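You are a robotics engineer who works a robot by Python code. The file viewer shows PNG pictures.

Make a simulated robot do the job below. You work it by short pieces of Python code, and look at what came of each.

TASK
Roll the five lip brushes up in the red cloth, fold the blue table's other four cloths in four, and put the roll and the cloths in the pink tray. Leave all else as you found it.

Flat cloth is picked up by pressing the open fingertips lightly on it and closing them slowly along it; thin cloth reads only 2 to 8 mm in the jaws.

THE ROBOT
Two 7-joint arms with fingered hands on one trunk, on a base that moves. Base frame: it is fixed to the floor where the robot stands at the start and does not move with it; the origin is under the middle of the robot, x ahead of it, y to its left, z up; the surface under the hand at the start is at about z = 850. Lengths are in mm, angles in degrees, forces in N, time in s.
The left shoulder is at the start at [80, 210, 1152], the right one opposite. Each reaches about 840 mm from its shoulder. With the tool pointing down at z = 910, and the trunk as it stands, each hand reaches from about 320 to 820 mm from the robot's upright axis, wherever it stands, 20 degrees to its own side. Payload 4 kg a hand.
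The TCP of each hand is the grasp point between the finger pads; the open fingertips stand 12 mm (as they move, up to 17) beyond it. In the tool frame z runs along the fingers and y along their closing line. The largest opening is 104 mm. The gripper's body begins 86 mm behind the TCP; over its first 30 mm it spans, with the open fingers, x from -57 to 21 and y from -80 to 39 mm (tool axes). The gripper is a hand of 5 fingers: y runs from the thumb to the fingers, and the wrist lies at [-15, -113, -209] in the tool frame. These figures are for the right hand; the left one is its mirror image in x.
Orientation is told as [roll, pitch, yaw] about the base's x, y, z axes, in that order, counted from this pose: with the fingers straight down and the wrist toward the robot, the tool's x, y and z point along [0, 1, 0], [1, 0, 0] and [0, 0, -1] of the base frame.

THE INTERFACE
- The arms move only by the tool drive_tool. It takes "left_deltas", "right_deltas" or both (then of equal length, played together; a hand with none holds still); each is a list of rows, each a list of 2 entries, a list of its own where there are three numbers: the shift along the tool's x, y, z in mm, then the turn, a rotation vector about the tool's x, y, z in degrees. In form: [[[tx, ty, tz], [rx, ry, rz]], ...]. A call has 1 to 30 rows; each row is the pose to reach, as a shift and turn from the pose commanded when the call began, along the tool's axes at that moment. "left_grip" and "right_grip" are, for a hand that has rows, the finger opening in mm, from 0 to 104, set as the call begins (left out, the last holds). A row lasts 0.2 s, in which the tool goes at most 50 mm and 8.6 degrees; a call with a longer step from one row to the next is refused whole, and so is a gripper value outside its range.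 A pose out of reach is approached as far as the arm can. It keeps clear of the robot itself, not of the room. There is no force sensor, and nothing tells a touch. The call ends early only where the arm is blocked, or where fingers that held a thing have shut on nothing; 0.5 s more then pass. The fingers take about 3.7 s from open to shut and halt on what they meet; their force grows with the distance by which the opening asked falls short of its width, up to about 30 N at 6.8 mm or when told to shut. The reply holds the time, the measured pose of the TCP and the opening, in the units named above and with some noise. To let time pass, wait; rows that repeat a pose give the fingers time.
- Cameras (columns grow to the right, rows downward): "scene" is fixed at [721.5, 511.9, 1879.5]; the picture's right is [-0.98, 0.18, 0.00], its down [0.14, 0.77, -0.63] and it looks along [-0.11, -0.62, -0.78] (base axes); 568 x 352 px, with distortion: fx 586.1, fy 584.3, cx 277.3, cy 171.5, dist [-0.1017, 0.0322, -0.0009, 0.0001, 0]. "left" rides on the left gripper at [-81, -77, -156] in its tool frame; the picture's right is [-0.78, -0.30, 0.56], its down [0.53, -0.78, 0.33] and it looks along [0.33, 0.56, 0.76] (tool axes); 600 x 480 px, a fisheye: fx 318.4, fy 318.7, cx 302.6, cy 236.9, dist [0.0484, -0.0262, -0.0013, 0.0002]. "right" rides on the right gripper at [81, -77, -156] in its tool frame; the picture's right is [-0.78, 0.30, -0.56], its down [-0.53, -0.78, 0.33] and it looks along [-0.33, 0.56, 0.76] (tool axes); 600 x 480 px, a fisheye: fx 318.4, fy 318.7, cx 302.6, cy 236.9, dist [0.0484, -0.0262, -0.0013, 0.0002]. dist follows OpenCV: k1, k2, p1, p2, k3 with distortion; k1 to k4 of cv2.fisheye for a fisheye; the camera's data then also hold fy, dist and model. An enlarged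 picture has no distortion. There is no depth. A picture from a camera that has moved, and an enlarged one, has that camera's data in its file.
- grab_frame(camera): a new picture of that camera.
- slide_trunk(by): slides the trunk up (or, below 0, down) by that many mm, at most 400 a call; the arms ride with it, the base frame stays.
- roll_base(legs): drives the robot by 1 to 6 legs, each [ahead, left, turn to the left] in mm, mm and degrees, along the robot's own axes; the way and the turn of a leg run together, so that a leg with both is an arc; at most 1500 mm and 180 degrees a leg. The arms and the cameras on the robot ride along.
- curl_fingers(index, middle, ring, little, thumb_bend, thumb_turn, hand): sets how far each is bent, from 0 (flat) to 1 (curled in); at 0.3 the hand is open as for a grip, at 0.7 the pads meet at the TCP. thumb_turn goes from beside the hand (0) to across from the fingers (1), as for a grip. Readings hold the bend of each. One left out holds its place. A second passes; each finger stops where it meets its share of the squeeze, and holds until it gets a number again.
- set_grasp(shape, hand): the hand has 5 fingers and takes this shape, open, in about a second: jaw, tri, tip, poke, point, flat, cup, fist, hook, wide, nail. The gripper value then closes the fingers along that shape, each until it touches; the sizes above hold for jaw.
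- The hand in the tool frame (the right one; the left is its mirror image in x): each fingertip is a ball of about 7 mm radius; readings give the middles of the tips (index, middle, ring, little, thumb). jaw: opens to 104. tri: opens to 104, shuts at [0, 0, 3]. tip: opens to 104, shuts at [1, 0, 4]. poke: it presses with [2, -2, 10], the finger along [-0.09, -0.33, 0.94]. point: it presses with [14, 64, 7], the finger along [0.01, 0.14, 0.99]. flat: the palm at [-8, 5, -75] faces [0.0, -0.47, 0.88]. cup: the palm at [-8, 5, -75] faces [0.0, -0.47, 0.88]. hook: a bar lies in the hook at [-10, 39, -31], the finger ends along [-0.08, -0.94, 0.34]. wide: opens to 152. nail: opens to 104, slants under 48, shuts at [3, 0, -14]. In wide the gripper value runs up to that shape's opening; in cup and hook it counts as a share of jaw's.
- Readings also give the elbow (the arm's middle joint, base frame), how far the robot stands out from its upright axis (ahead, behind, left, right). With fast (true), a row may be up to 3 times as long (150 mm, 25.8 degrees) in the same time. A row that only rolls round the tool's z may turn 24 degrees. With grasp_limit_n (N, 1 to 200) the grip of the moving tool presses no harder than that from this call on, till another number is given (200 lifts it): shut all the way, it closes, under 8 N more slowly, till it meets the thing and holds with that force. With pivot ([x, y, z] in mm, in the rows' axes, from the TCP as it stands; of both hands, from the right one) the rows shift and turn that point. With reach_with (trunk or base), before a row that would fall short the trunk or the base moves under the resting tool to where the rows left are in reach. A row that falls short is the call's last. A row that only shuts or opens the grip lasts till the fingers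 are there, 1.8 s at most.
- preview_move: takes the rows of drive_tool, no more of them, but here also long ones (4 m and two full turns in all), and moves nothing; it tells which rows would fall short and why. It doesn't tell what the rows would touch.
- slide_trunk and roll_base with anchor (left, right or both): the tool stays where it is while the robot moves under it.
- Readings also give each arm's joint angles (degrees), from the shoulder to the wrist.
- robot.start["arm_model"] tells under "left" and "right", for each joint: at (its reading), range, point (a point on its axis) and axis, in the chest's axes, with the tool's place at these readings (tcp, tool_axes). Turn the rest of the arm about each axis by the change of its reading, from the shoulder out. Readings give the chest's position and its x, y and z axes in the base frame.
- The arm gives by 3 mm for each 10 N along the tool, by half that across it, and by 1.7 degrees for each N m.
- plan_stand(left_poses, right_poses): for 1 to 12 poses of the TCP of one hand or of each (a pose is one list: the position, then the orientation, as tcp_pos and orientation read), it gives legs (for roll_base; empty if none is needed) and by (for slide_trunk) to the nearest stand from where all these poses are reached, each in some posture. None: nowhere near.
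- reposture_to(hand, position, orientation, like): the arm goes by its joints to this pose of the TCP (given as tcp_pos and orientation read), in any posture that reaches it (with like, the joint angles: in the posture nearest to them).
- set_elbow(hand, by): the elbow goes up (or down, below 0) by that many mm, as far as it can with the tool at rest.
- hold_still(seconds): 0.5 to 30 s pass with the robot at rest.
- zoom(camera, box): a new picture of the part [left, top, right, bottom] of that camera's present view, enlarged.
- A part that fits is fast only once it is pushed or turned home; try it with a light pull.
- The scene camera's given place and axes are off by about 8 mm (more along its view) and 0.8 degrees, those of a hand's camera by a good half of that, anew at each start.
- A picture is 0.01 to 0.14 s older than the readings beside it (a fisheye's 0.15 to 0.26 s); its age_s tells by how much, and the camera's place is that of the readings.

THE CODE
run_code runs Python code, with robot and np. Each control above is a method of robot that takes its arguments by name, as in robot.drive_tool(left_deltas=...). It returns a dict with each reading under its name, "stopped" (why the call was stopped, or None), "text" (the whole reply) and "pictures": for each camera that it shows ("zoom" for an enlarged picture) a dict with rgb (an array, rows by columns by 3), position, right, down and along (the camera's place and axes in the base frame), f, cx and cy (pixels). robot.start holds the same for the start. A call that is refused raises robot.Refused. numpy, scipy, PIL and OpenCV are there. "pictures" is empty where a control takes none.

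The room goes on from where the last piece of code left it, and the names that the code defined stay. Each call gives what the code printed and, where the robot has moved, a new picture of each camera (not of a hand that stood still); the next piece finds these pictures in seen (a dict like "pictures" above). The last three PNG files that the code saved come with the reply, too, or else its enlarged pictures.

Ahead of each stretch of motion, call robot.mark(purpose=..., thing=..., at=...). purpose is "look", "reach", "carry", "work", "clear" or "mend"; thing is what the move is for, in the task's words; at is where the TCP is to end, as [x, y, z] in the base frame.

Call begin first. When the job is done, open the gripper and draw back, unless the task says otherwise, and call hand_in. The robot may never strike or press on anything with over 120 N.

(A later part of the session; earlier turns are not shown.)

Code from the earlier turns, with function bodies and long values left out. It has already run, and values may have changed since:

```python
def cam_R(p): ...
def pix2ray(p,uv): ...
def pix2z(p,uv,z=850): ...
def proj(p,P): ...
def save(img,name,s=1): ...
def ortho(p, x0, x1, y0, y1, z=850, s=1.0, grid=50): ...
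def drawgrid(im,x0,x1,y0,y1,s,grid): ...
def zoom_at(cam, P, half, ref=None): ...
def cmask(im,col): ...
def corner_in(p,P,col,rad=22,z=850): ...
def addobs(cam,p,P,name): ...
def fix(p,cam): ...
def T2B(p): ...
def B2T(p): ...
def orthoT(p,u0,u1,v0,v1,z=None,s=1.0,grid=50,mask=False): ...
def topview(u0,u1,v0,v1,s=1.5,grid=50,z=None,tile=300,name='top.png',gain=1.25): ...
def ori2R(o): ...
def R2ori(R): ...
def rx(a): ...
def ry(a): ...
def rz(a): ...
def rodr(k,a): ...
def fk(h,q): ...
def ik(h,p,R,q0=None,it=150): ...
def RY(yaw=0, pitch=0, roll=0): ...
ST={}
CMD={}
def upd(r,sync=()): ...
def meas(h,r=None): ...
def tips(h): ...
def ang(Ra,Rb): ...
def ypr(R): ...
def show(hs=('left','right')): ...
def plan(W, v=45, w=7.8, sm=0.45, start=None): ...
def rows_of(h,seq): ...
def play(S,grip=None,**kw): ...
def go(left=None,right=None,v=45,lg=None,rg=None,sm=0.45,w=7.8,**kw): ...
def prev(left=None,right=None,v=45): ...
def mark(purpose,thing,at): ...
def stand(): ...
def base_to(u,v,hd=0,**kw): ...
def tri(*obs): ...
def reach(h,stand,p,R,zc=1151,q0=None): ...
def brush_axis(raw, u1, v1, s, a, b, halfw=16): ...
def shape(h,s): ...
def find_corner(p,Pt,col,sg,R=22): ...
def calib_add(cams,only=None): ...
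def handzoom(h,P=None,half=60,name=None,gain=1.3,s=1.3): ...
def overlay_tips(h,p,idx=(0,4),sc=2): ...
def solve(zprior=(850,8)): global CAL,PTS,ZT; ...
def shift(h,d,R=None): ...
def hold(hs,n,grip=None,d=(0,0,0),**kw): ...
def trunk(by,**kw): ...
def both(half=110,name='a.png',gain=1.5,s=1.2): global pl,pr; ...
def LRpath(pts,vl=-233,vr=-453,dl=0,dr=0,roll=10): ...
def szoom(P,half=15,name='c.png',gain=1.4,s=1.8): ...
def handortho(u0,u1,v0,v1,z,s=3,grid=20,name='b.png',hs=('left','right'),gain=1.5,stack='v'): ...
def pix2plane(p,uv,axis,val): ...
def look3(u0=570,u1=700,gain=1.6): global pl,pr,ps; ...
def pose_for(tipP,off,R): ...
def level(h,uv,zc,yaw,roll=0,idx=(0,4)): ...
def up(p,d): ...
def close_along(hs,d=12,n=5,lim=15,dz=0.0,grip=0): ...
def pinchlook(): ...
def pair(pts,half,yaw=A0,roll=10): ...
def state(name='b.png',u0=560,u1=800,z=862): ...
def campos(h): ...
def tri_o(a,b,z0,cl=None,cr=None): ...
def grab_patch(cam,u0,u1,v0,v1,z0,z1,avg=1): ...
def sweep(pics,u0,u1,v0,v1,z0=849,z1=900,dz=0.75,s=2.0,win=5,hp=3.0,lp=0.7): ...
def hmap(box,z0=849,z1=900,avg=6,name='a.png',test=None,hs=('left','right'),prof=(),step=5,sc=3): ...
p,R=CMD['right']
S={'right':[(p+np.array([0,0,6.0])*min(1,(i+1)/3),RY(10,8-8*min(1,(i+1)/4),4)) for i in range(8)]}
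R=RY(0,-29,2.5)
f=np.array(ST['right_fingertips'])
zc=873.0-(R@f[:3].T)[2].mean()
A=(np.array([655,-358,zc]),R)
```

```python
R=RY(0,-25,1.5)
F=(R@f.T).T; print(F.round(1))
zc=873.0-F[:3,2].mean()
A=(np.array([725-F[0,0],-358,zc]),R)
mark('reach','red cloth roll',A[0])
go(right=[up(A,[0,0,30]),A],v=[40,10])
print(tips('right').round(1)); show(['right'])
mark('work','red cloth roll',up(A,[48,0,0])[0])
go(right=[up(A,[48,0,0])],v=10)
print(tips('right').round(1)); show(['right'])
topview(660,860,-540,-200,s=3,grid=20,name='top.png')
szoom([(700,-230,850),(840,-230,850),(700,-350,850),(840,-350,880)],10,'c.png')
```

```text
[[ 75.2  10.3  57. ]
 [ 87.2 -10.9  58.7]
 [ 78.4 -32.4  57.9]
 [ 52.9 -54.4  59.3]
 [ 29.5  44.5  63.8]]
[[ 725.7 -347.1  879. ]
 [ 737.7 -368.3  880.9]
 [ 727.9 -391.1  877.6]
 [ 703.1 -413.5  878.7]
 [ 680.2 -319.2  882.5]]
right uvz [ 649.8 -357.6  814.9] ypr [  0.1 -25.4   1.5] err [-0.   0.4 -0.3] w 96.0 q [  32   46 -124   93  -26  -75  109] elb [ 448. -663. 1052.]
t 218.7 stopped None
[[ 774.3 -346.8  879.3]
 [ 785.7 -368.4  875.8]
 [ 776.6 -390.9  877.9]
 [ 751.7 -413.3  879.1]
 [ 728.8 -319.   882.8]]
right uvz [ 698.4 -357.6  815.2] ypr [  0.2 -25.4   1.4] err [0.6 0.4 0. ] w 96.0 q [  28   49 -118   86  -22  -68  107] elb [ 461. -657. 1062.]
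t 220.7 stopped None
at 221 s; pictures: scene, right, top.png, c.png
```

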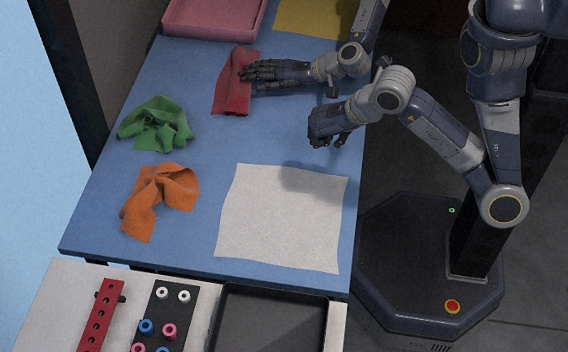

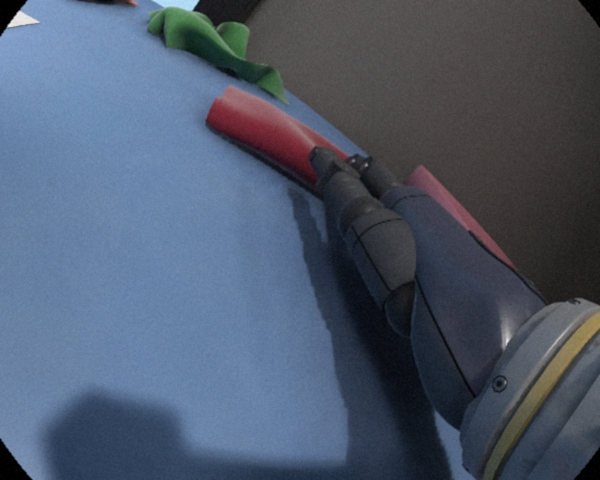

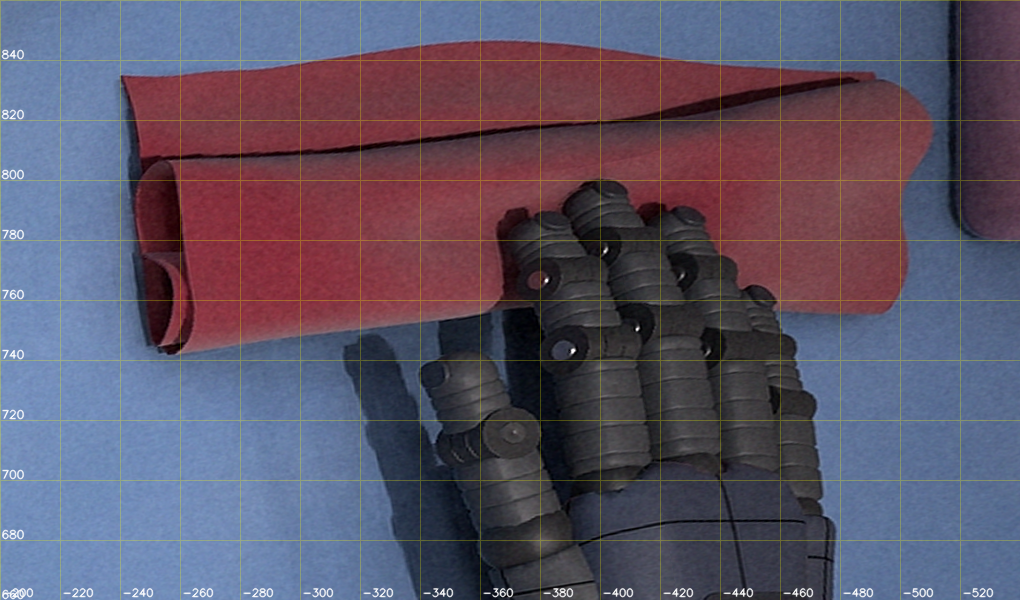

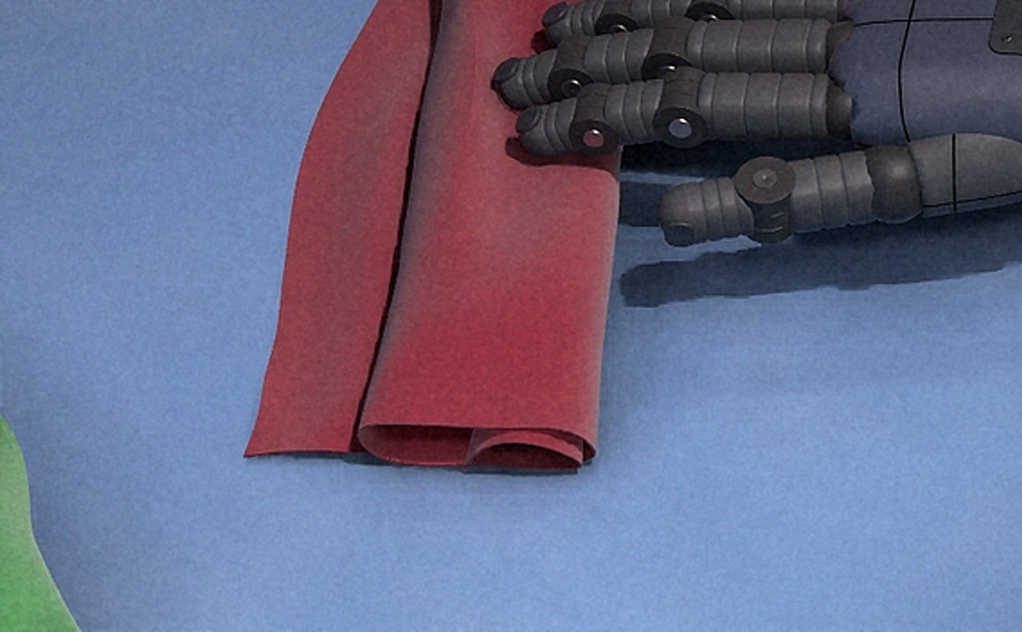

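```python
import linecache
print(go.__code__.co_filename, hmap.__code__.co_filename)
pre=go.__code__.co_filename[:4]
ks=[k for k in linecache.cache if k.startswith(pre)]
print(len(ks),ks[-5:])
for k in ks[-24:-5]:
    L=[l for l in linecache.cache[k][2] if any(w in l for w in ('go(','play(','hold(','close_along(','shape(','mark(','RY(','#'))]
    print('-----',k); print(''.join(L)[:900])
```

```text
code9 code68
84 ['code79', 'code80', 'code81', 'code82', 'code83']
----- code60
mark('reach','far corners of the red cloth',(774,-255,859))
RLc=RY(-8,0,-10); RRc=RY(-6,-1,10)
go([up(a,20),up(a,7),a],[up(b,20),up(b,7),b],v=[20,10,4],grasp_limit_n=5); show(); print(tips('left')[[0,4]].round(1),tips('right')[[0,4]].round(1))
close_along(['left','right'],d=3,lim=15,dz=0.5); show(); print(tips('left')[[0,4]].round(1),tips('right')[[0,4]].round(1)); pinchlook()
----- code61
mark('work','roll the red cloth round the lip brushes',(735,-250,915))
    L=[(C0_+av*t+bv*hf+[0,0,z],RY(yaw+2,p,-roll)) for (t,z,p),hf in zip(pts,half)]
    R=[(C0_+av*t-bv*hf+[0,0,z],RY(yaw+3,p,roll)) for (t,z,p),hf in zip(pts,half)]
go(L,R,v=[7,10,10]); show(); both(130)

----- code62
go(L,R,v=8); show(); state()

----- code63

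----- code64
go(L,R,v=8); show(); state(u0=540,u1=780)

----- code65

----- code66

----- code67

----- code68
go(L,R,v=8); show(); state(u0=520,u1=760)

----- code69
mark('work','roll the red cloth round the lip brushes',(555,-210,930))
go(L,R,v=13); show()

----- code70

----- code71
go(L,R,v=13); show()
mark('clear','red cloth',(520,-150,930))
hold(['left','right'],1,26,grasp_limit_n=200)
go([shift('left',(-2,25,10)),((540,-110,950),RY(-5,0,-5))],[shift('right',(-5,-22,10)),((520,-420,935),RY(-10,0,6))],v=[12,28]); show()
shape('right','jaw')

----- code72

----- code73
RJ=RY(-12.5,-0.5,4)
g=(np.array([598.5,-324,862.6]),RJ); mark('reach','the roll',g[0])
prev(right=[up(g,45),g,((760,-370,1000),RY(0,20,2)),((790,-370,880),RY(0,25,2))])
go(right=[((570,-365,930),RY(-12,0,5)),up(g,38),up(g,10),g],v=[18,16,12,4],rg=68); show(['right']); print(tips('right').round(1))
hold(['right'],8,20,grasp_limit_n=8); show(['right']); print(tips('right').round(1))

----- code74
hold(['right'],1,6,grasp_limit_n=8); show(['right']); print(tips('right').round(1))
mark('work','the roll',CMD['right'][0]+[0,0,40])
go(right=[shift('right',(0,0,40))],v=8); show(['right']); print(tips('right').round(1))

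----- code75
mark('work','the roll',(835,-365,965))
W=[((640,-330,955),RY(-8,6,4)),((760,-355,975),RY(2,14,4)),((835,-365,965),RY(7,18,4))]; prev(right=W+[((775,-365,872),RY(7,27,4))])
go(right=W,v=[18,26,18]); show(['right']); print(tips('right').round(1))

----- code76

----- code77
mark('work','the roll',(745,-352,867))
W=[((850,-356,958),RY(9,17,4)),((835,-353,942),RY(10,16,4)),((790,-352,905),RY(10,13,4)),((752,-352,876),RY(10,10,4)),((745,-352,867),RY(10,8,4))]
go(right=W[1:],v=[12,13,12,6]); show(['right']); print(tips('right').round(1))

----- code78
at 221 s; pictures: none, as the robot has not moved
```

```python
print(np.array(ST['left_fingertips']))
print({k:v for k,v in ST.items() if 'finger' not in k and 'joint' not in k})
for h,P in (('left',((755,-262,859),RY(3,0,-10))),('left',((810,-262,872),RY(3,22,-10))),('right',((768,-470,859),RY(5,0,10))),('right',((820,-470,872),RY(5,22,10)))):
    q,e,pts=reach(h,(187,-320,-0.5),P[0],P[1],1252); print(h,np.round(q),round(e,1))
    ff=np.array(ST['left_fingertips'])*([1,1,1] if h=='left' else [-1,1,1]); print((np.array(P[0])+(P[1]@ff.T).T).round(0).tolist())
handzoom('left',[(730,-230,850),(850,-230,850),(730,-500,850),(850,-500,880)],10,'b.png')
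szoom([(730,-420,850),(860,-420,850),(730,-540,850),(860,-540,900)],10,'c.png')
```

```text
[[  0.5  20.7   3.3]
 [  9.2  -4.5 -47.2]
 [ 24.8  -7.  -54.7]
 [ 36.7  -8.3 -61.9]
 [  0.2 -20.9   2.8]]
{'stopped': None, 'text': "t: 220.7\nleft_tcp_pos: [469.5, -288.7, 950.0]\nleft_orientation: [-5.0, 0.1, -25.1]\nleft_gripper_width: 28.9\nleft_shape: tip\nleft_bend: [0.59, 0.93, 0.95, 0.96, 0.59, 1.0]\nleft_fingertips: [[0.5, 20.7, 3.3], [9.2, -4.5, -47.2], [24.8, -7.0, -54.7], [36.7, -8.3, -61.9], [0.2, -20.9, 2.8]]\nleft_joint angles: [-64.7, -25.8, 67.6, 135.5, 25.9, -84.5, 11.4]\nleft_elbow: [185.0, -60.0, 985.0]\nright_tcp_pos: [534.0, -574.9, 815.2]\nright_orientation: [1.4, -25.4, -19.8]\nright_gripper_width: 96.0\nright_shape: flat\nright_bend: [0.0, 0.01, 0.0, 0.0, 0.32, 0.0]\nright_fingertips: [[11.1, 96.1, -25.1], [-10.7, 104.8, -17.6], [-33.0, 97.4, -24.0], [-55.0, 75.4, -36.3], [39.6, 56.5, -47.0]]\nright_joint angles: [28.1, 48.9, -118.2, 86.4, -22.0, -68.3, 107.3]\nright_elbow: [209.0, -775.0, 1062.0]\nright joints allow a turn about the tool's z of: [130.0, -350.0]\ntrunk travel left (down, up): [-627.0, 213.0]\nrobot x, y, heading: [66.5, -364.8, -20.5]\nstands out: [610.0, 270.0, 390.0, 400.0]\nchest position: [68.4, -364.5, 1251.7]\nchest axes: [[0.9373, -0.3485, -0.0015], [0.3485, 0.9373, -0.0004], [0.0015, -0.0002, 1.0]]", 't': 220.7, 'left_tcp_pos': [469.5, -288.7, 950.0], 'left_orientation': [-5.0, 0.1, -25.1], 'left_gripper_width': 28.9, 'left_shape': 'tip', 'left_bend': [0.59, 0.93, 0.95, 0.96, 0.59, 1.0], 'left_elbow': [185.0, -60.0, 985.0], 'right_tcp_pos': [534.0, -574.9, 815.2], 'right_orientation': [1.4, -25.4, -19.8], 'right_gripper_width': 96.0, 'right_shape': 'flat', 'right_bend': [0.0, 0.01, 0.0, 0.0, 0.32, 0.0], 'right_elbow': [209.0, -775.0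, 1062.0], 'trunk travel left (down, up)': [-627.0, 213.0], 'robot x, y, heading': [66.5, -364.8, -20.5], 'stands out': [610.0, 270.0, 390.0, 400.0], 'chest position': [68.4, -364.5, 1251.7], 'chest axes': [[0.9373, -0.3485, -0.0015], [0.3485, 0.9373, -0.0004], [0.0015, -0.0002, 1.0]]}
left [-58.  38.  68.  82. -22. -61.  -5.] 0.0
[[776.0, -261.0, 856.0], [750.0, -245.0, 904.0], [746.0, -228.0, 909.0], [744.0, -216.0, 914.0], [734.0, -263.0, 856.0]]
left [-32.  63.  64.  45. -44. -72.  -1.] 0.0
[[828.0, -261.0, 861.0], [822.0, -244.0, 915.0], [820.0, -227.0, 921.0], [820.0, -215.0, 926.0], [790.0, -263.0, 877.0]]
right [ 41.  40. -68.  80.  32. -58.  25.] 0.0
[[789.0, -468.0, 856.0], [765.0, -488.0, 904.0], [764.0, -504.0, 909.0], [764.0, -517.0, 914.0], [747.0, -472.0, 856.0]]
right [ 17.  63. -61.  41.  56. -70.  16.] 0.0
[[838.0, -468.0, 861.0], [834.0, -486.0, 915.0], [835.0, -503.0, 921.0], [837.0, -516.0, 926.0], [800.0, -471.0, 877.0]]
at 221 s; pictures: b.png, c.png
```

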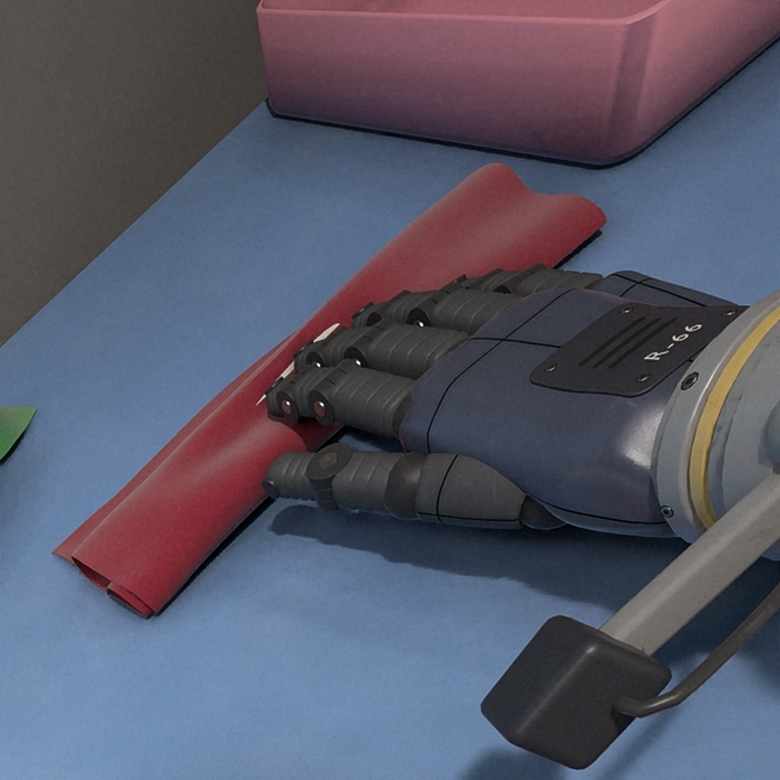

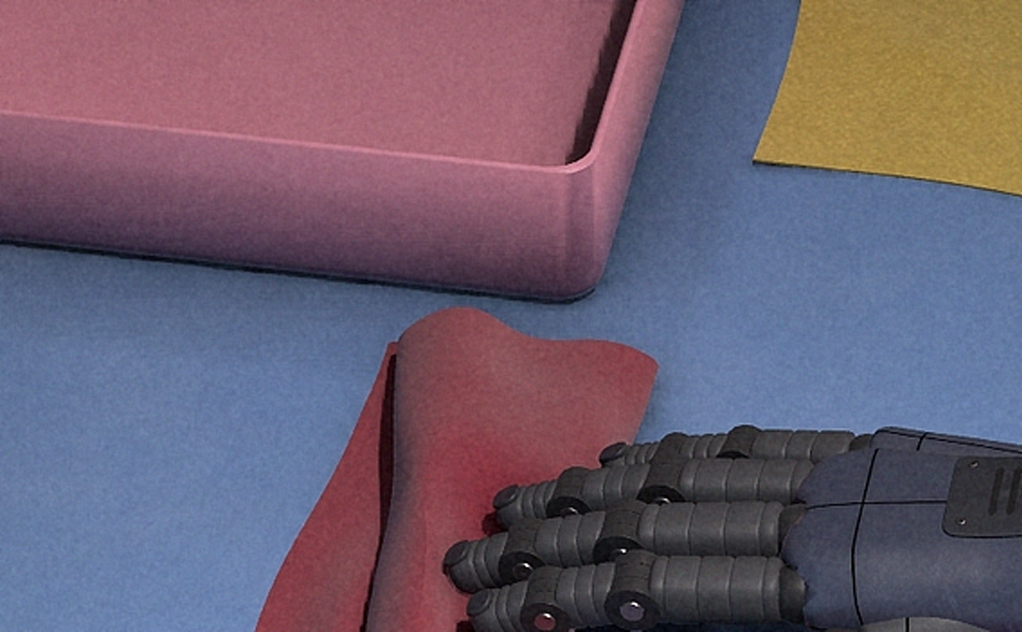

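```python
show(['left','right'])
handzoom('left',[(770,-310,860),(810,-310,860),(770,-400,860),(810,-400,880)],5,'b.png',gain=1.6)
szoom([(760,-310,870),(830,-310,870),(760,-400,870),(830,-400,870)],5,'c.png',gain=1.6)
```

```text
left uvz [ 539.9 -110.7  950. ] ypr [-5.1  0.1 -5. ] err [-0.1 -0.7 -0. ] w 28.9 q [-65 -26  68 136  26 -84  11] elb [194.   7. 985.]
right uvz [ 698.4 -357.6  815.2] ypr [  0.2 -25.4   1.4] err [0.6 0.4 0. ] w 96.0 q [  28   49 -118   86  -22  -68  107] elb [ 461. -657. 1062.]
t 220.7 stopped None
at 221 s; pictures: b.png, c.png
```

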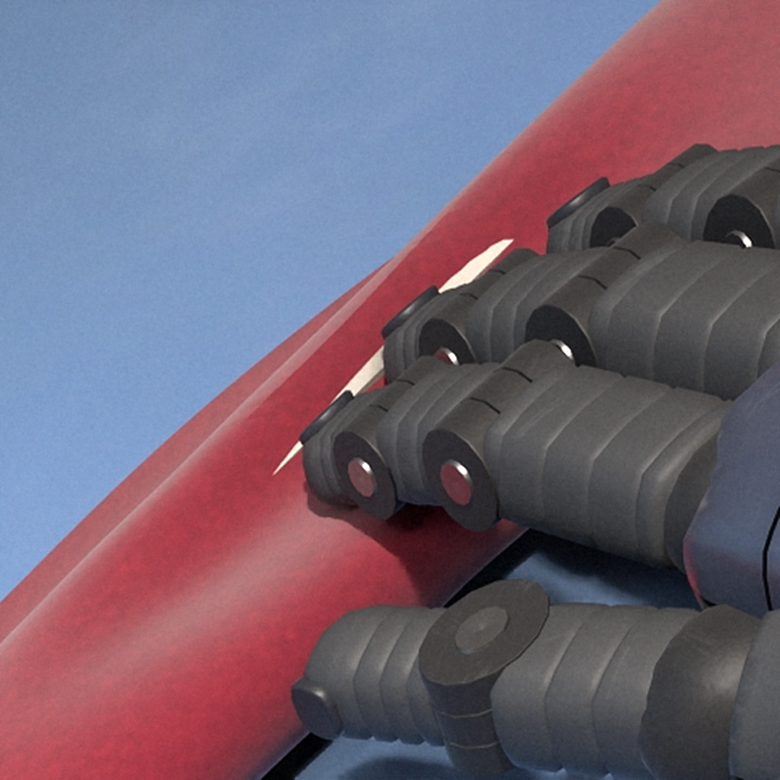

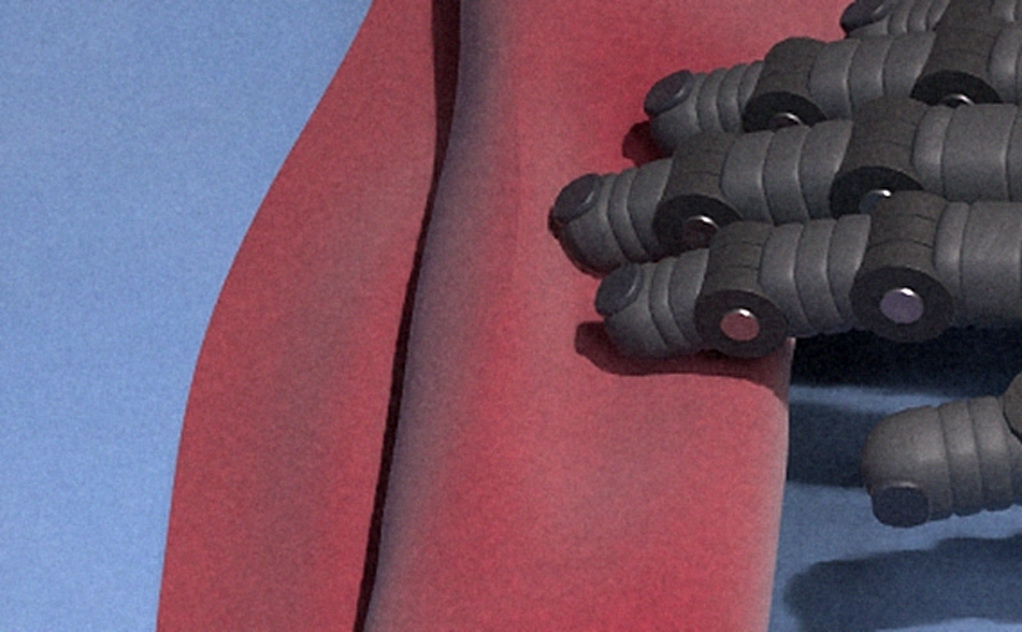

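```python
mark('reach','ends of the red cloth roll',(760,-470,935))
pR,RR=CMD['right']; pL,RL=CMD['left']
go(left=[((548,-116,950),RY(-4,0,-6)),((640,-180,950),RY(0,0,-10)),((735,-250,935),RY(4,0,-13))],
   right=[(pR+[0,0,22],RR),((725,-420,895),RY(3,-14,3)),((750,-468,935),RY(4,-1,5))],v=[14,36,30],lg=36)
shape('right','tip'); show()
topview(700,900,-540,-200,s=3,grid=20,name='top.png')
handortho(720,860,-510,-225,868,s=3,grid=20,name='b.png')
```

```text
left uvz [ 733.6 -252.2  933.9] ypr [  3.7  -0.1 -13. ] err [-1.4 -2.2 -1.1] w 36.3 q [-55  36  58  96 -18 -77  -1] elb [ 350. -258. 1003.]
right uvz [ 749.9 -467.7  934.4] ypr [ 3.9 -1.2  5. ] err [-0.1  0.3 -0.6] w 92.3 q [  42   84 -108   93   48  -47   68] elb [ 472. -748. 1228.]
t 225.1 stopped None
at 229 s; pictures: scene, right, left, top.png, b.png
```

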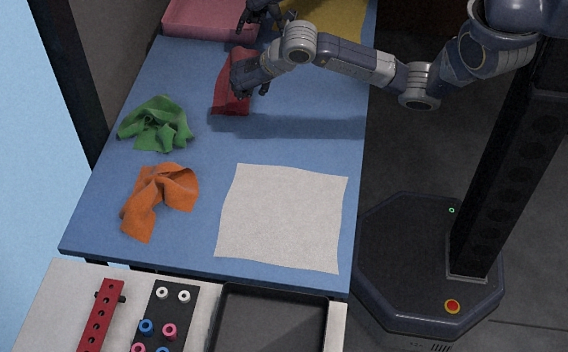

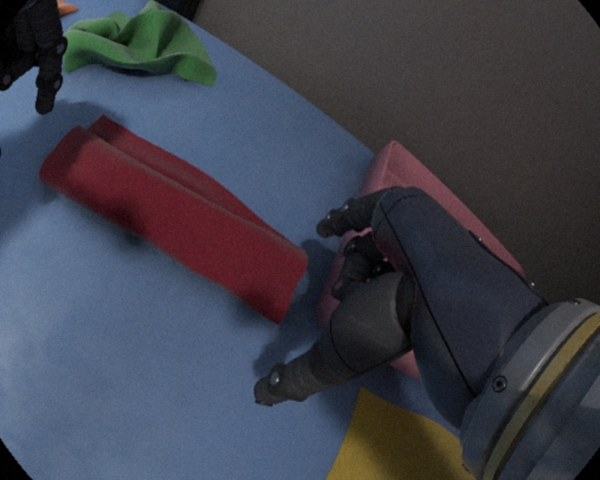

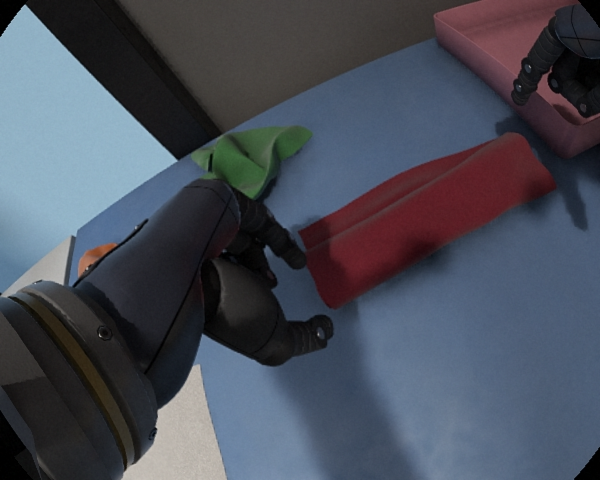

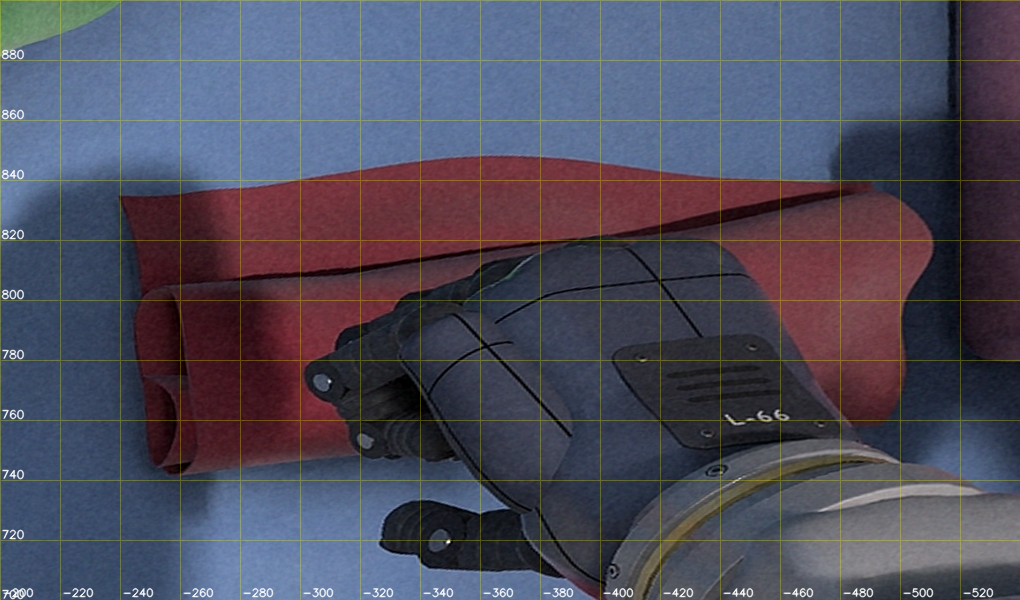

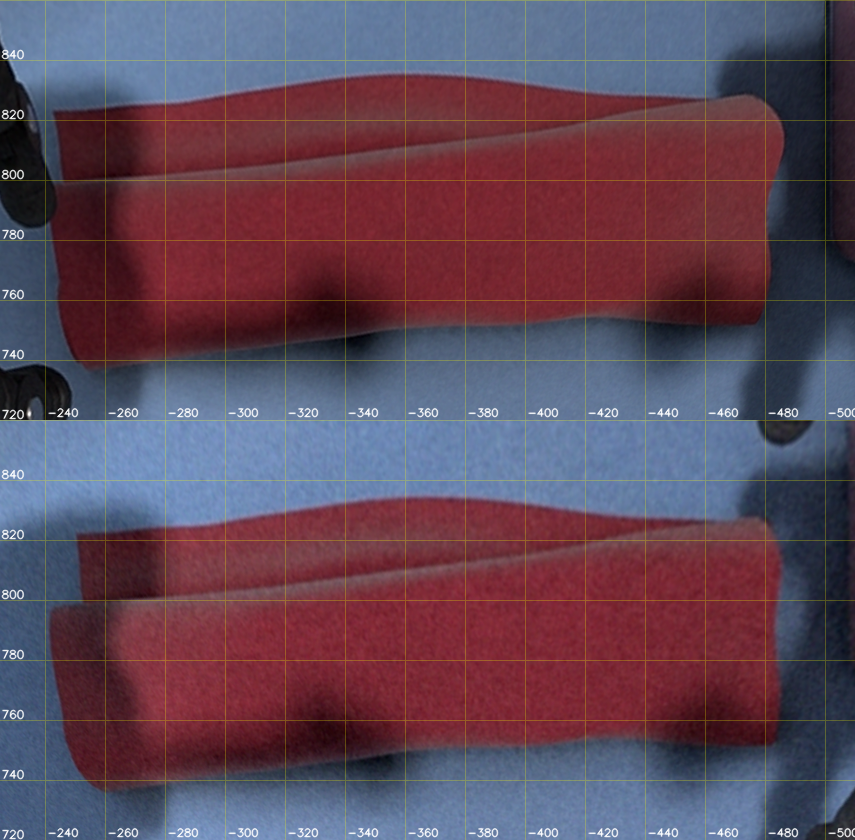

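```python
a=(np.array([749,-260,864.]),RY(4,-8.5,-13)); b=(np.array([763,-468,864.]),RY(4,-10,5))
mark('reach','ends of the red cloth roll',b[0])
go([up(a,26),up(a,16)],[up(b,26),up(b,16)],v=[5,3],lg=20,rg=20,grasp_limit_n=200); show()
go([a],[b],v=4,grasp_limit_n=5); show(); print(tips('left')[[0,4]].round(1),tips('right')[[0,4]].round(1))
pinchlook()
```

```text
left uvz [ 748.5 -262.2  879.2] ypr [  3.8  -8.4 -12.9] err [-0.5 -2.2 -0.8] w 17.9 q [-60  26  60  90 -12 -57   4] elb [ 313. -225.  977.]
right uvz [ 762.9 -467.7  880.6] ypr [  4.  -10.    4.9] err [-0.1  0.3  0.6] w 18.6 q [  45   71 -111   90   22  -42   78] elb [ 454. -746. 1162.]
t 233.8 stopped None
left uvz [ 747.8 -262.3  865.1] ypr [  3.7  -8.5 -12.9] err [-1.2 -2.3  1.1] w 18.1 q [-62  25  62  88 -12 -54   3] elb [ 309. -223.  977.]
right uvz [ 762.4 -467.5  865.5] ypr [  4.1 -10.1   4.9] err [-0.6  0.5  1.5] w 18.6 q [  44   69 -112   88   20  -41   78] elb [ 452. -742. 1150.]
t 235.1 stopped None
[[ 765.6 -262.2  864.5]
 [ 731.4 -264.1  859.8]] [[ 780.3 -466.   864.9]
 [ 745.3 -468.4  859.4]]
at 235 s; pictures: scene, right, left, a.png, b.png
```

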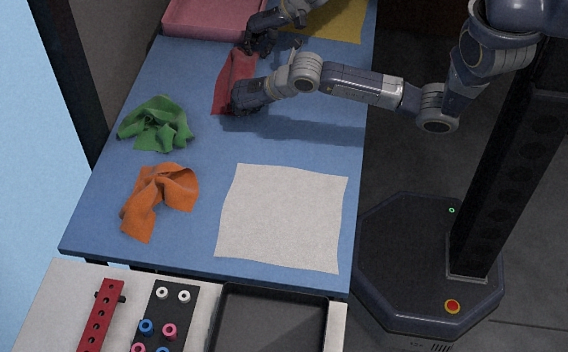

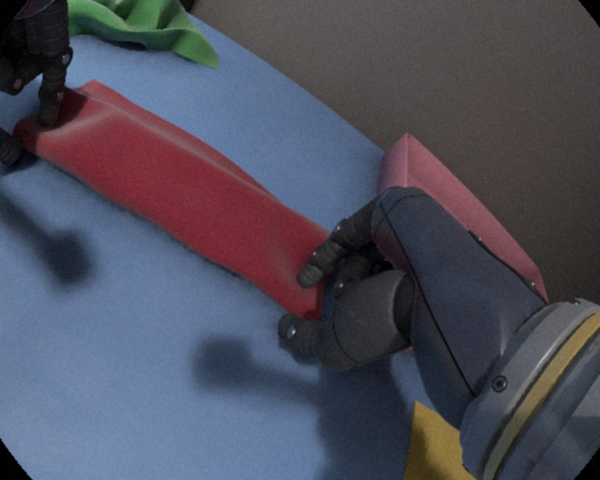

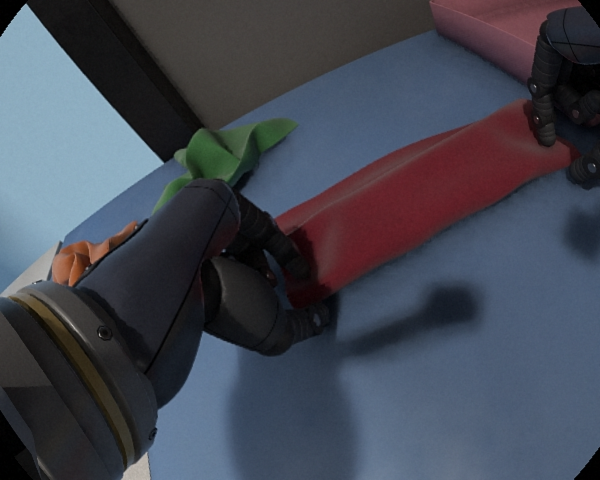

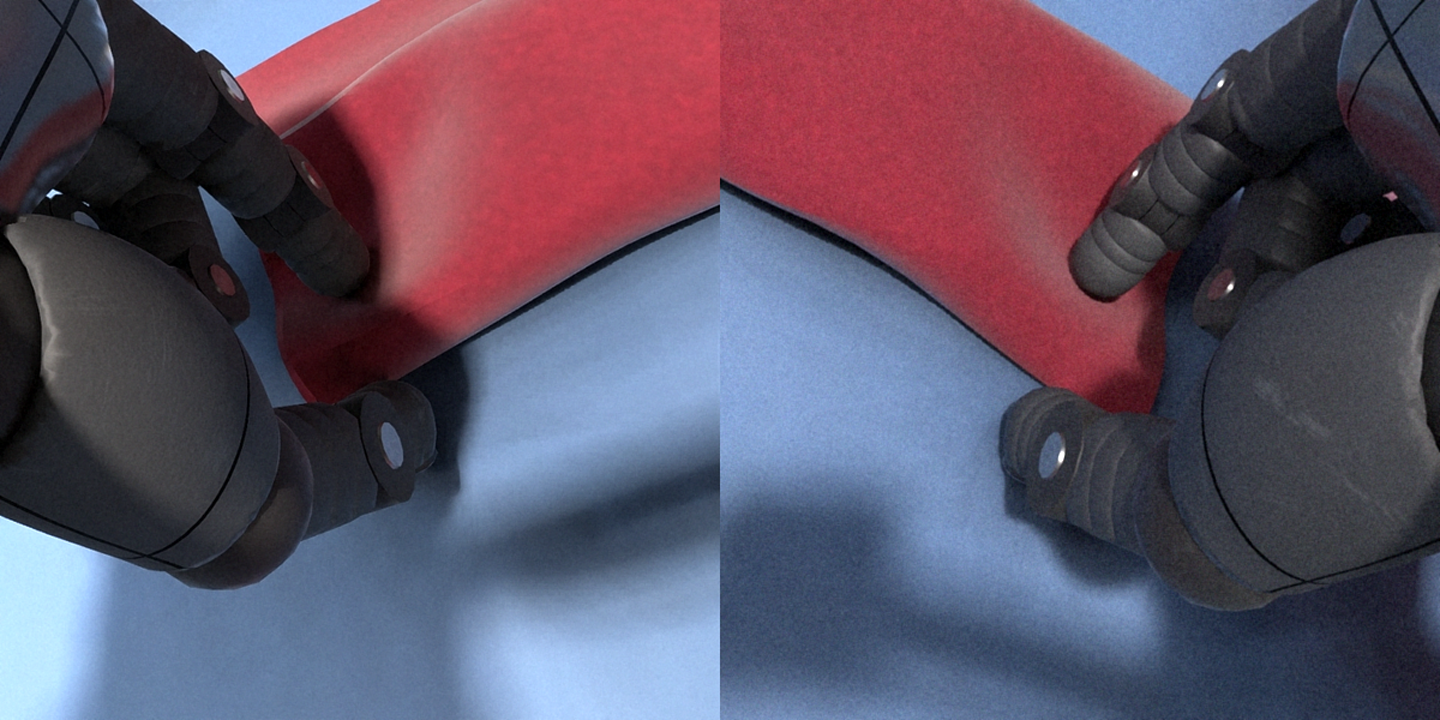

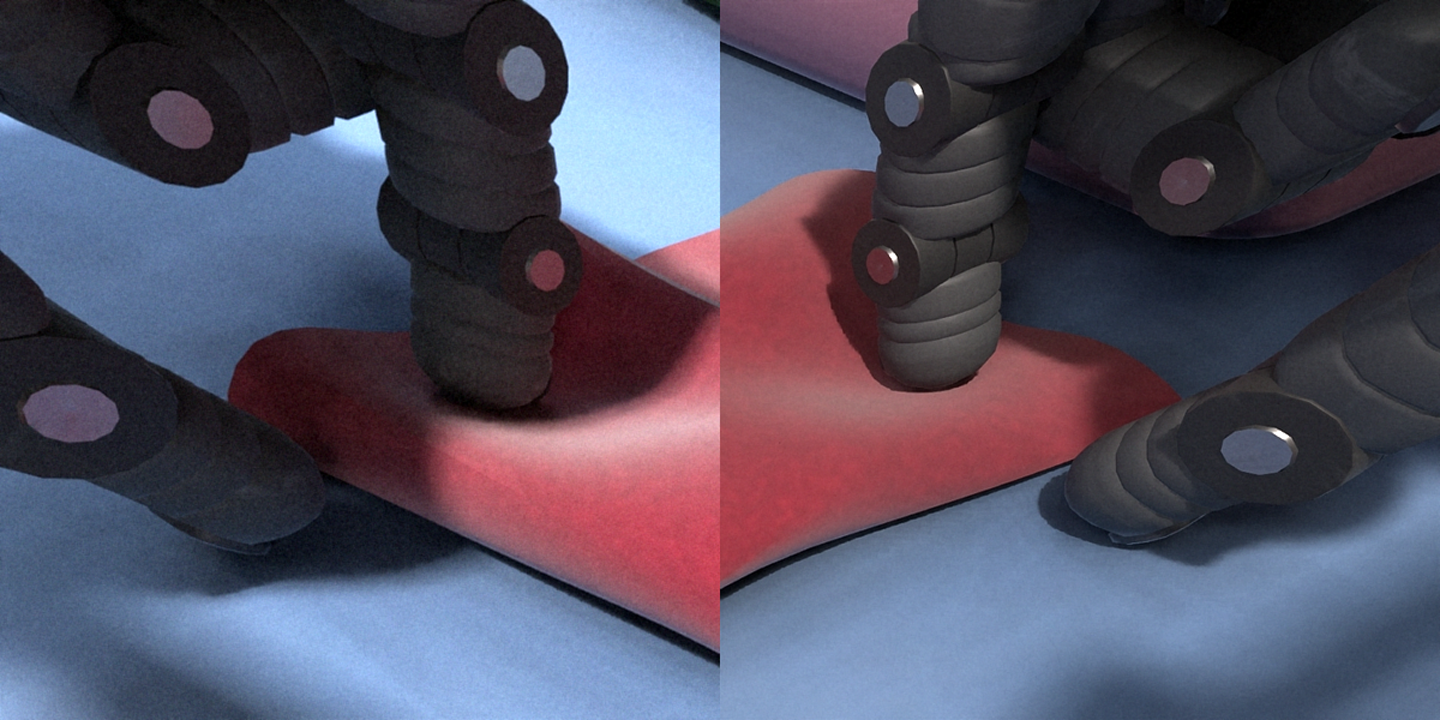

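```python
hold(['left','right'],1,None,d=(0,0,-2.5))
close_along(['left','right'],d=3,n=4,lim=15,dz=1.0); show(); print(tips('left')[[0,4]].round(1),tips('right')[[0,4]].round(1))
pinchlook()
```

```text
left uvz [ 751.4 -261.9  864.4] ypr [  3.8  -8.6 -13. ] err [-0.6 -2.1  1.9] w 0.0 q [-61  26  61  88 -12 -54   3] elb [ 312. -225.  976.]
right uvz [ 765.2 -466.9  863.9] ypr [  4.1 -10.    5. ] err [-0.7  0.9  1.4] w 0.0 q [  44   69 -112   87   20  -41   78] elb [ 456. -741. 1152.]
t 239.2 stopped None
[[ 758.  -263.6  860.7]
 [ 743.6 -264.2  858.9]] [[ 768.5 -464.3  860.6]
 [ 762.4 -469.8  858.6]]
at 239 s; pictures: scene, right, left, a.png, b.png
```

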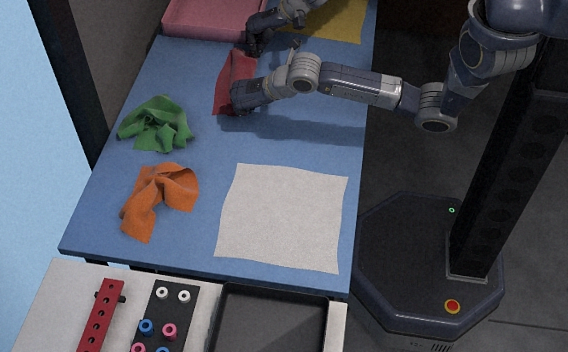

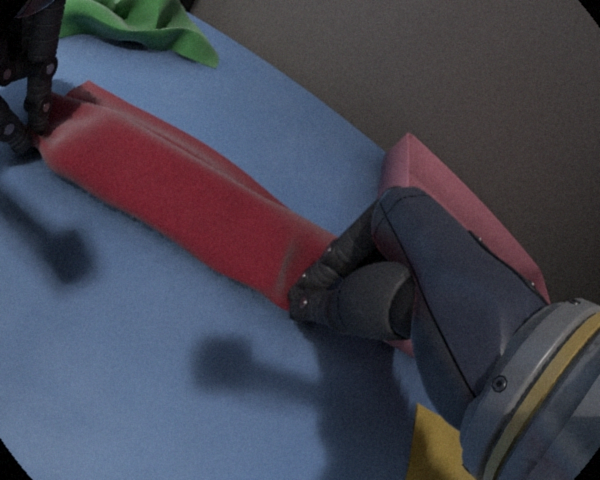

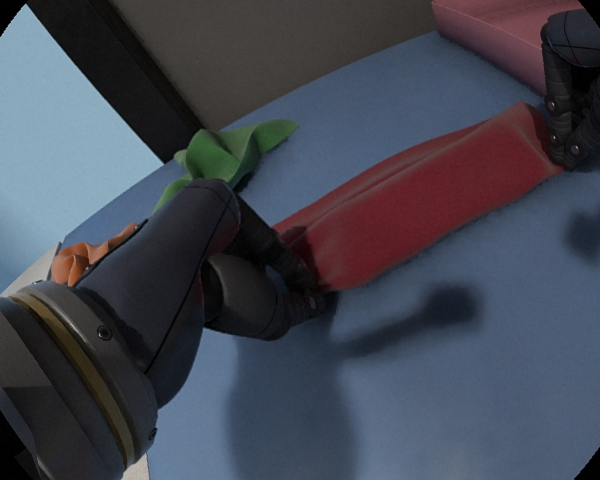

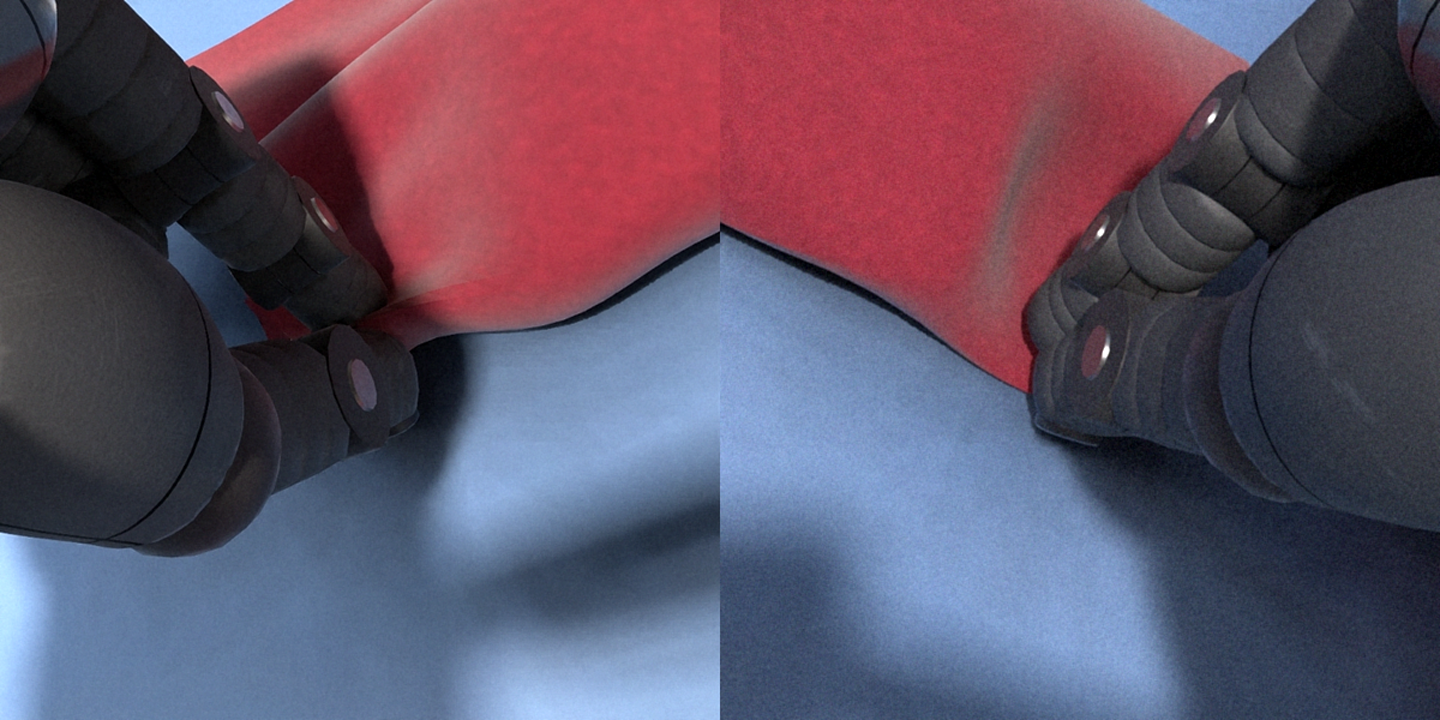

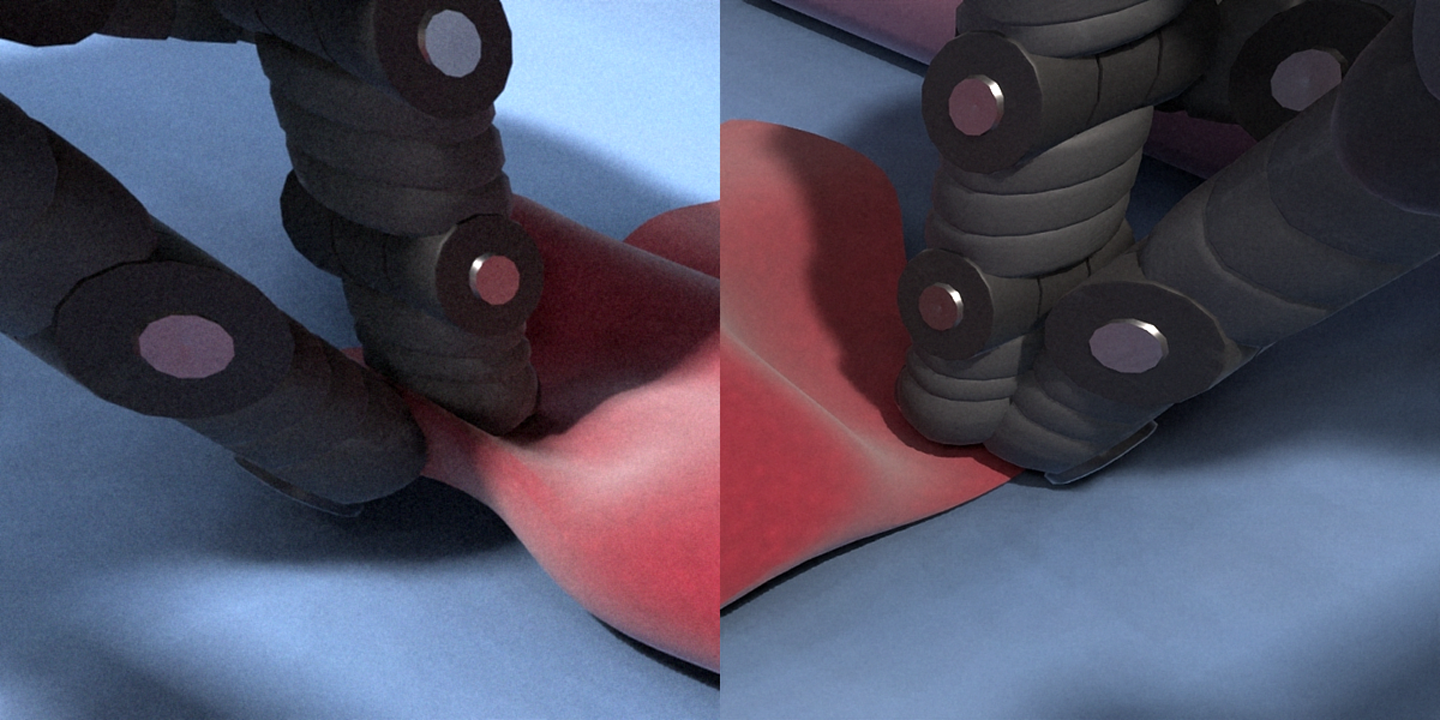

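```python
b=(np.array([778,-468,860.3]),RY(4,-1,5))
mark('mend','right end of the red cloth roll',b[0])
go(right=[shift('right',(1,0,9))],v=9,grasp_limit_n=200)
go(right=[up(b,[-3,0,17]),up(b,9)],v=[5,4],rg=26)
go(right=[b],v=4,grasp_limit_n=5); show(['right']); print(tips('right')[[0,4]].round(1))
close_along(['right'],d=3,n=4,lim=15,dz=0.5); show(); print(tips('left')[[0,4]].round(1),tips('right')[[0,4]].round(1))
pinchlook()
```

```text
right uvz [ 779.  -467.9  865. ] ypr [ 4.  -1.6  4.4] err [1.  0.1 4.7] w 25.1 q [  37   77 -113   79   43  -39   68] elb [ 489. -721. 1190.]
t 243.2 stopped None
[[ 798.8 -466.9  862.1]
 [ 757.8 -468.7  861. ]]
left uvz [ 751.4 -261.9  864.4] ypr [  3.8  -8.7 -13. ] err [-0.6 -2.1  1.9] w 0.0 q [-61  26  61  88 -12 -53   3] elb [ 311. -224.  977.]
right uvz [ 781.2 -467.1  864.4] ypr [ 4.1 -1.2  4.7] err [0.2 0.7 3.6] w 0.0 q [  36   77 -113   79   44  -39   67] elb [ 490. -720. 1190.]
t 246.1 stopped None
[[ 758.1 -263.6  860.7]
 [ 743.6 -264.2  858.9]] [[ 783.9 -463.3  860.5]
 [ 777.3 -469.7  861.2]]
at 246 s; pictures: scene, right, a.png, b.png
```

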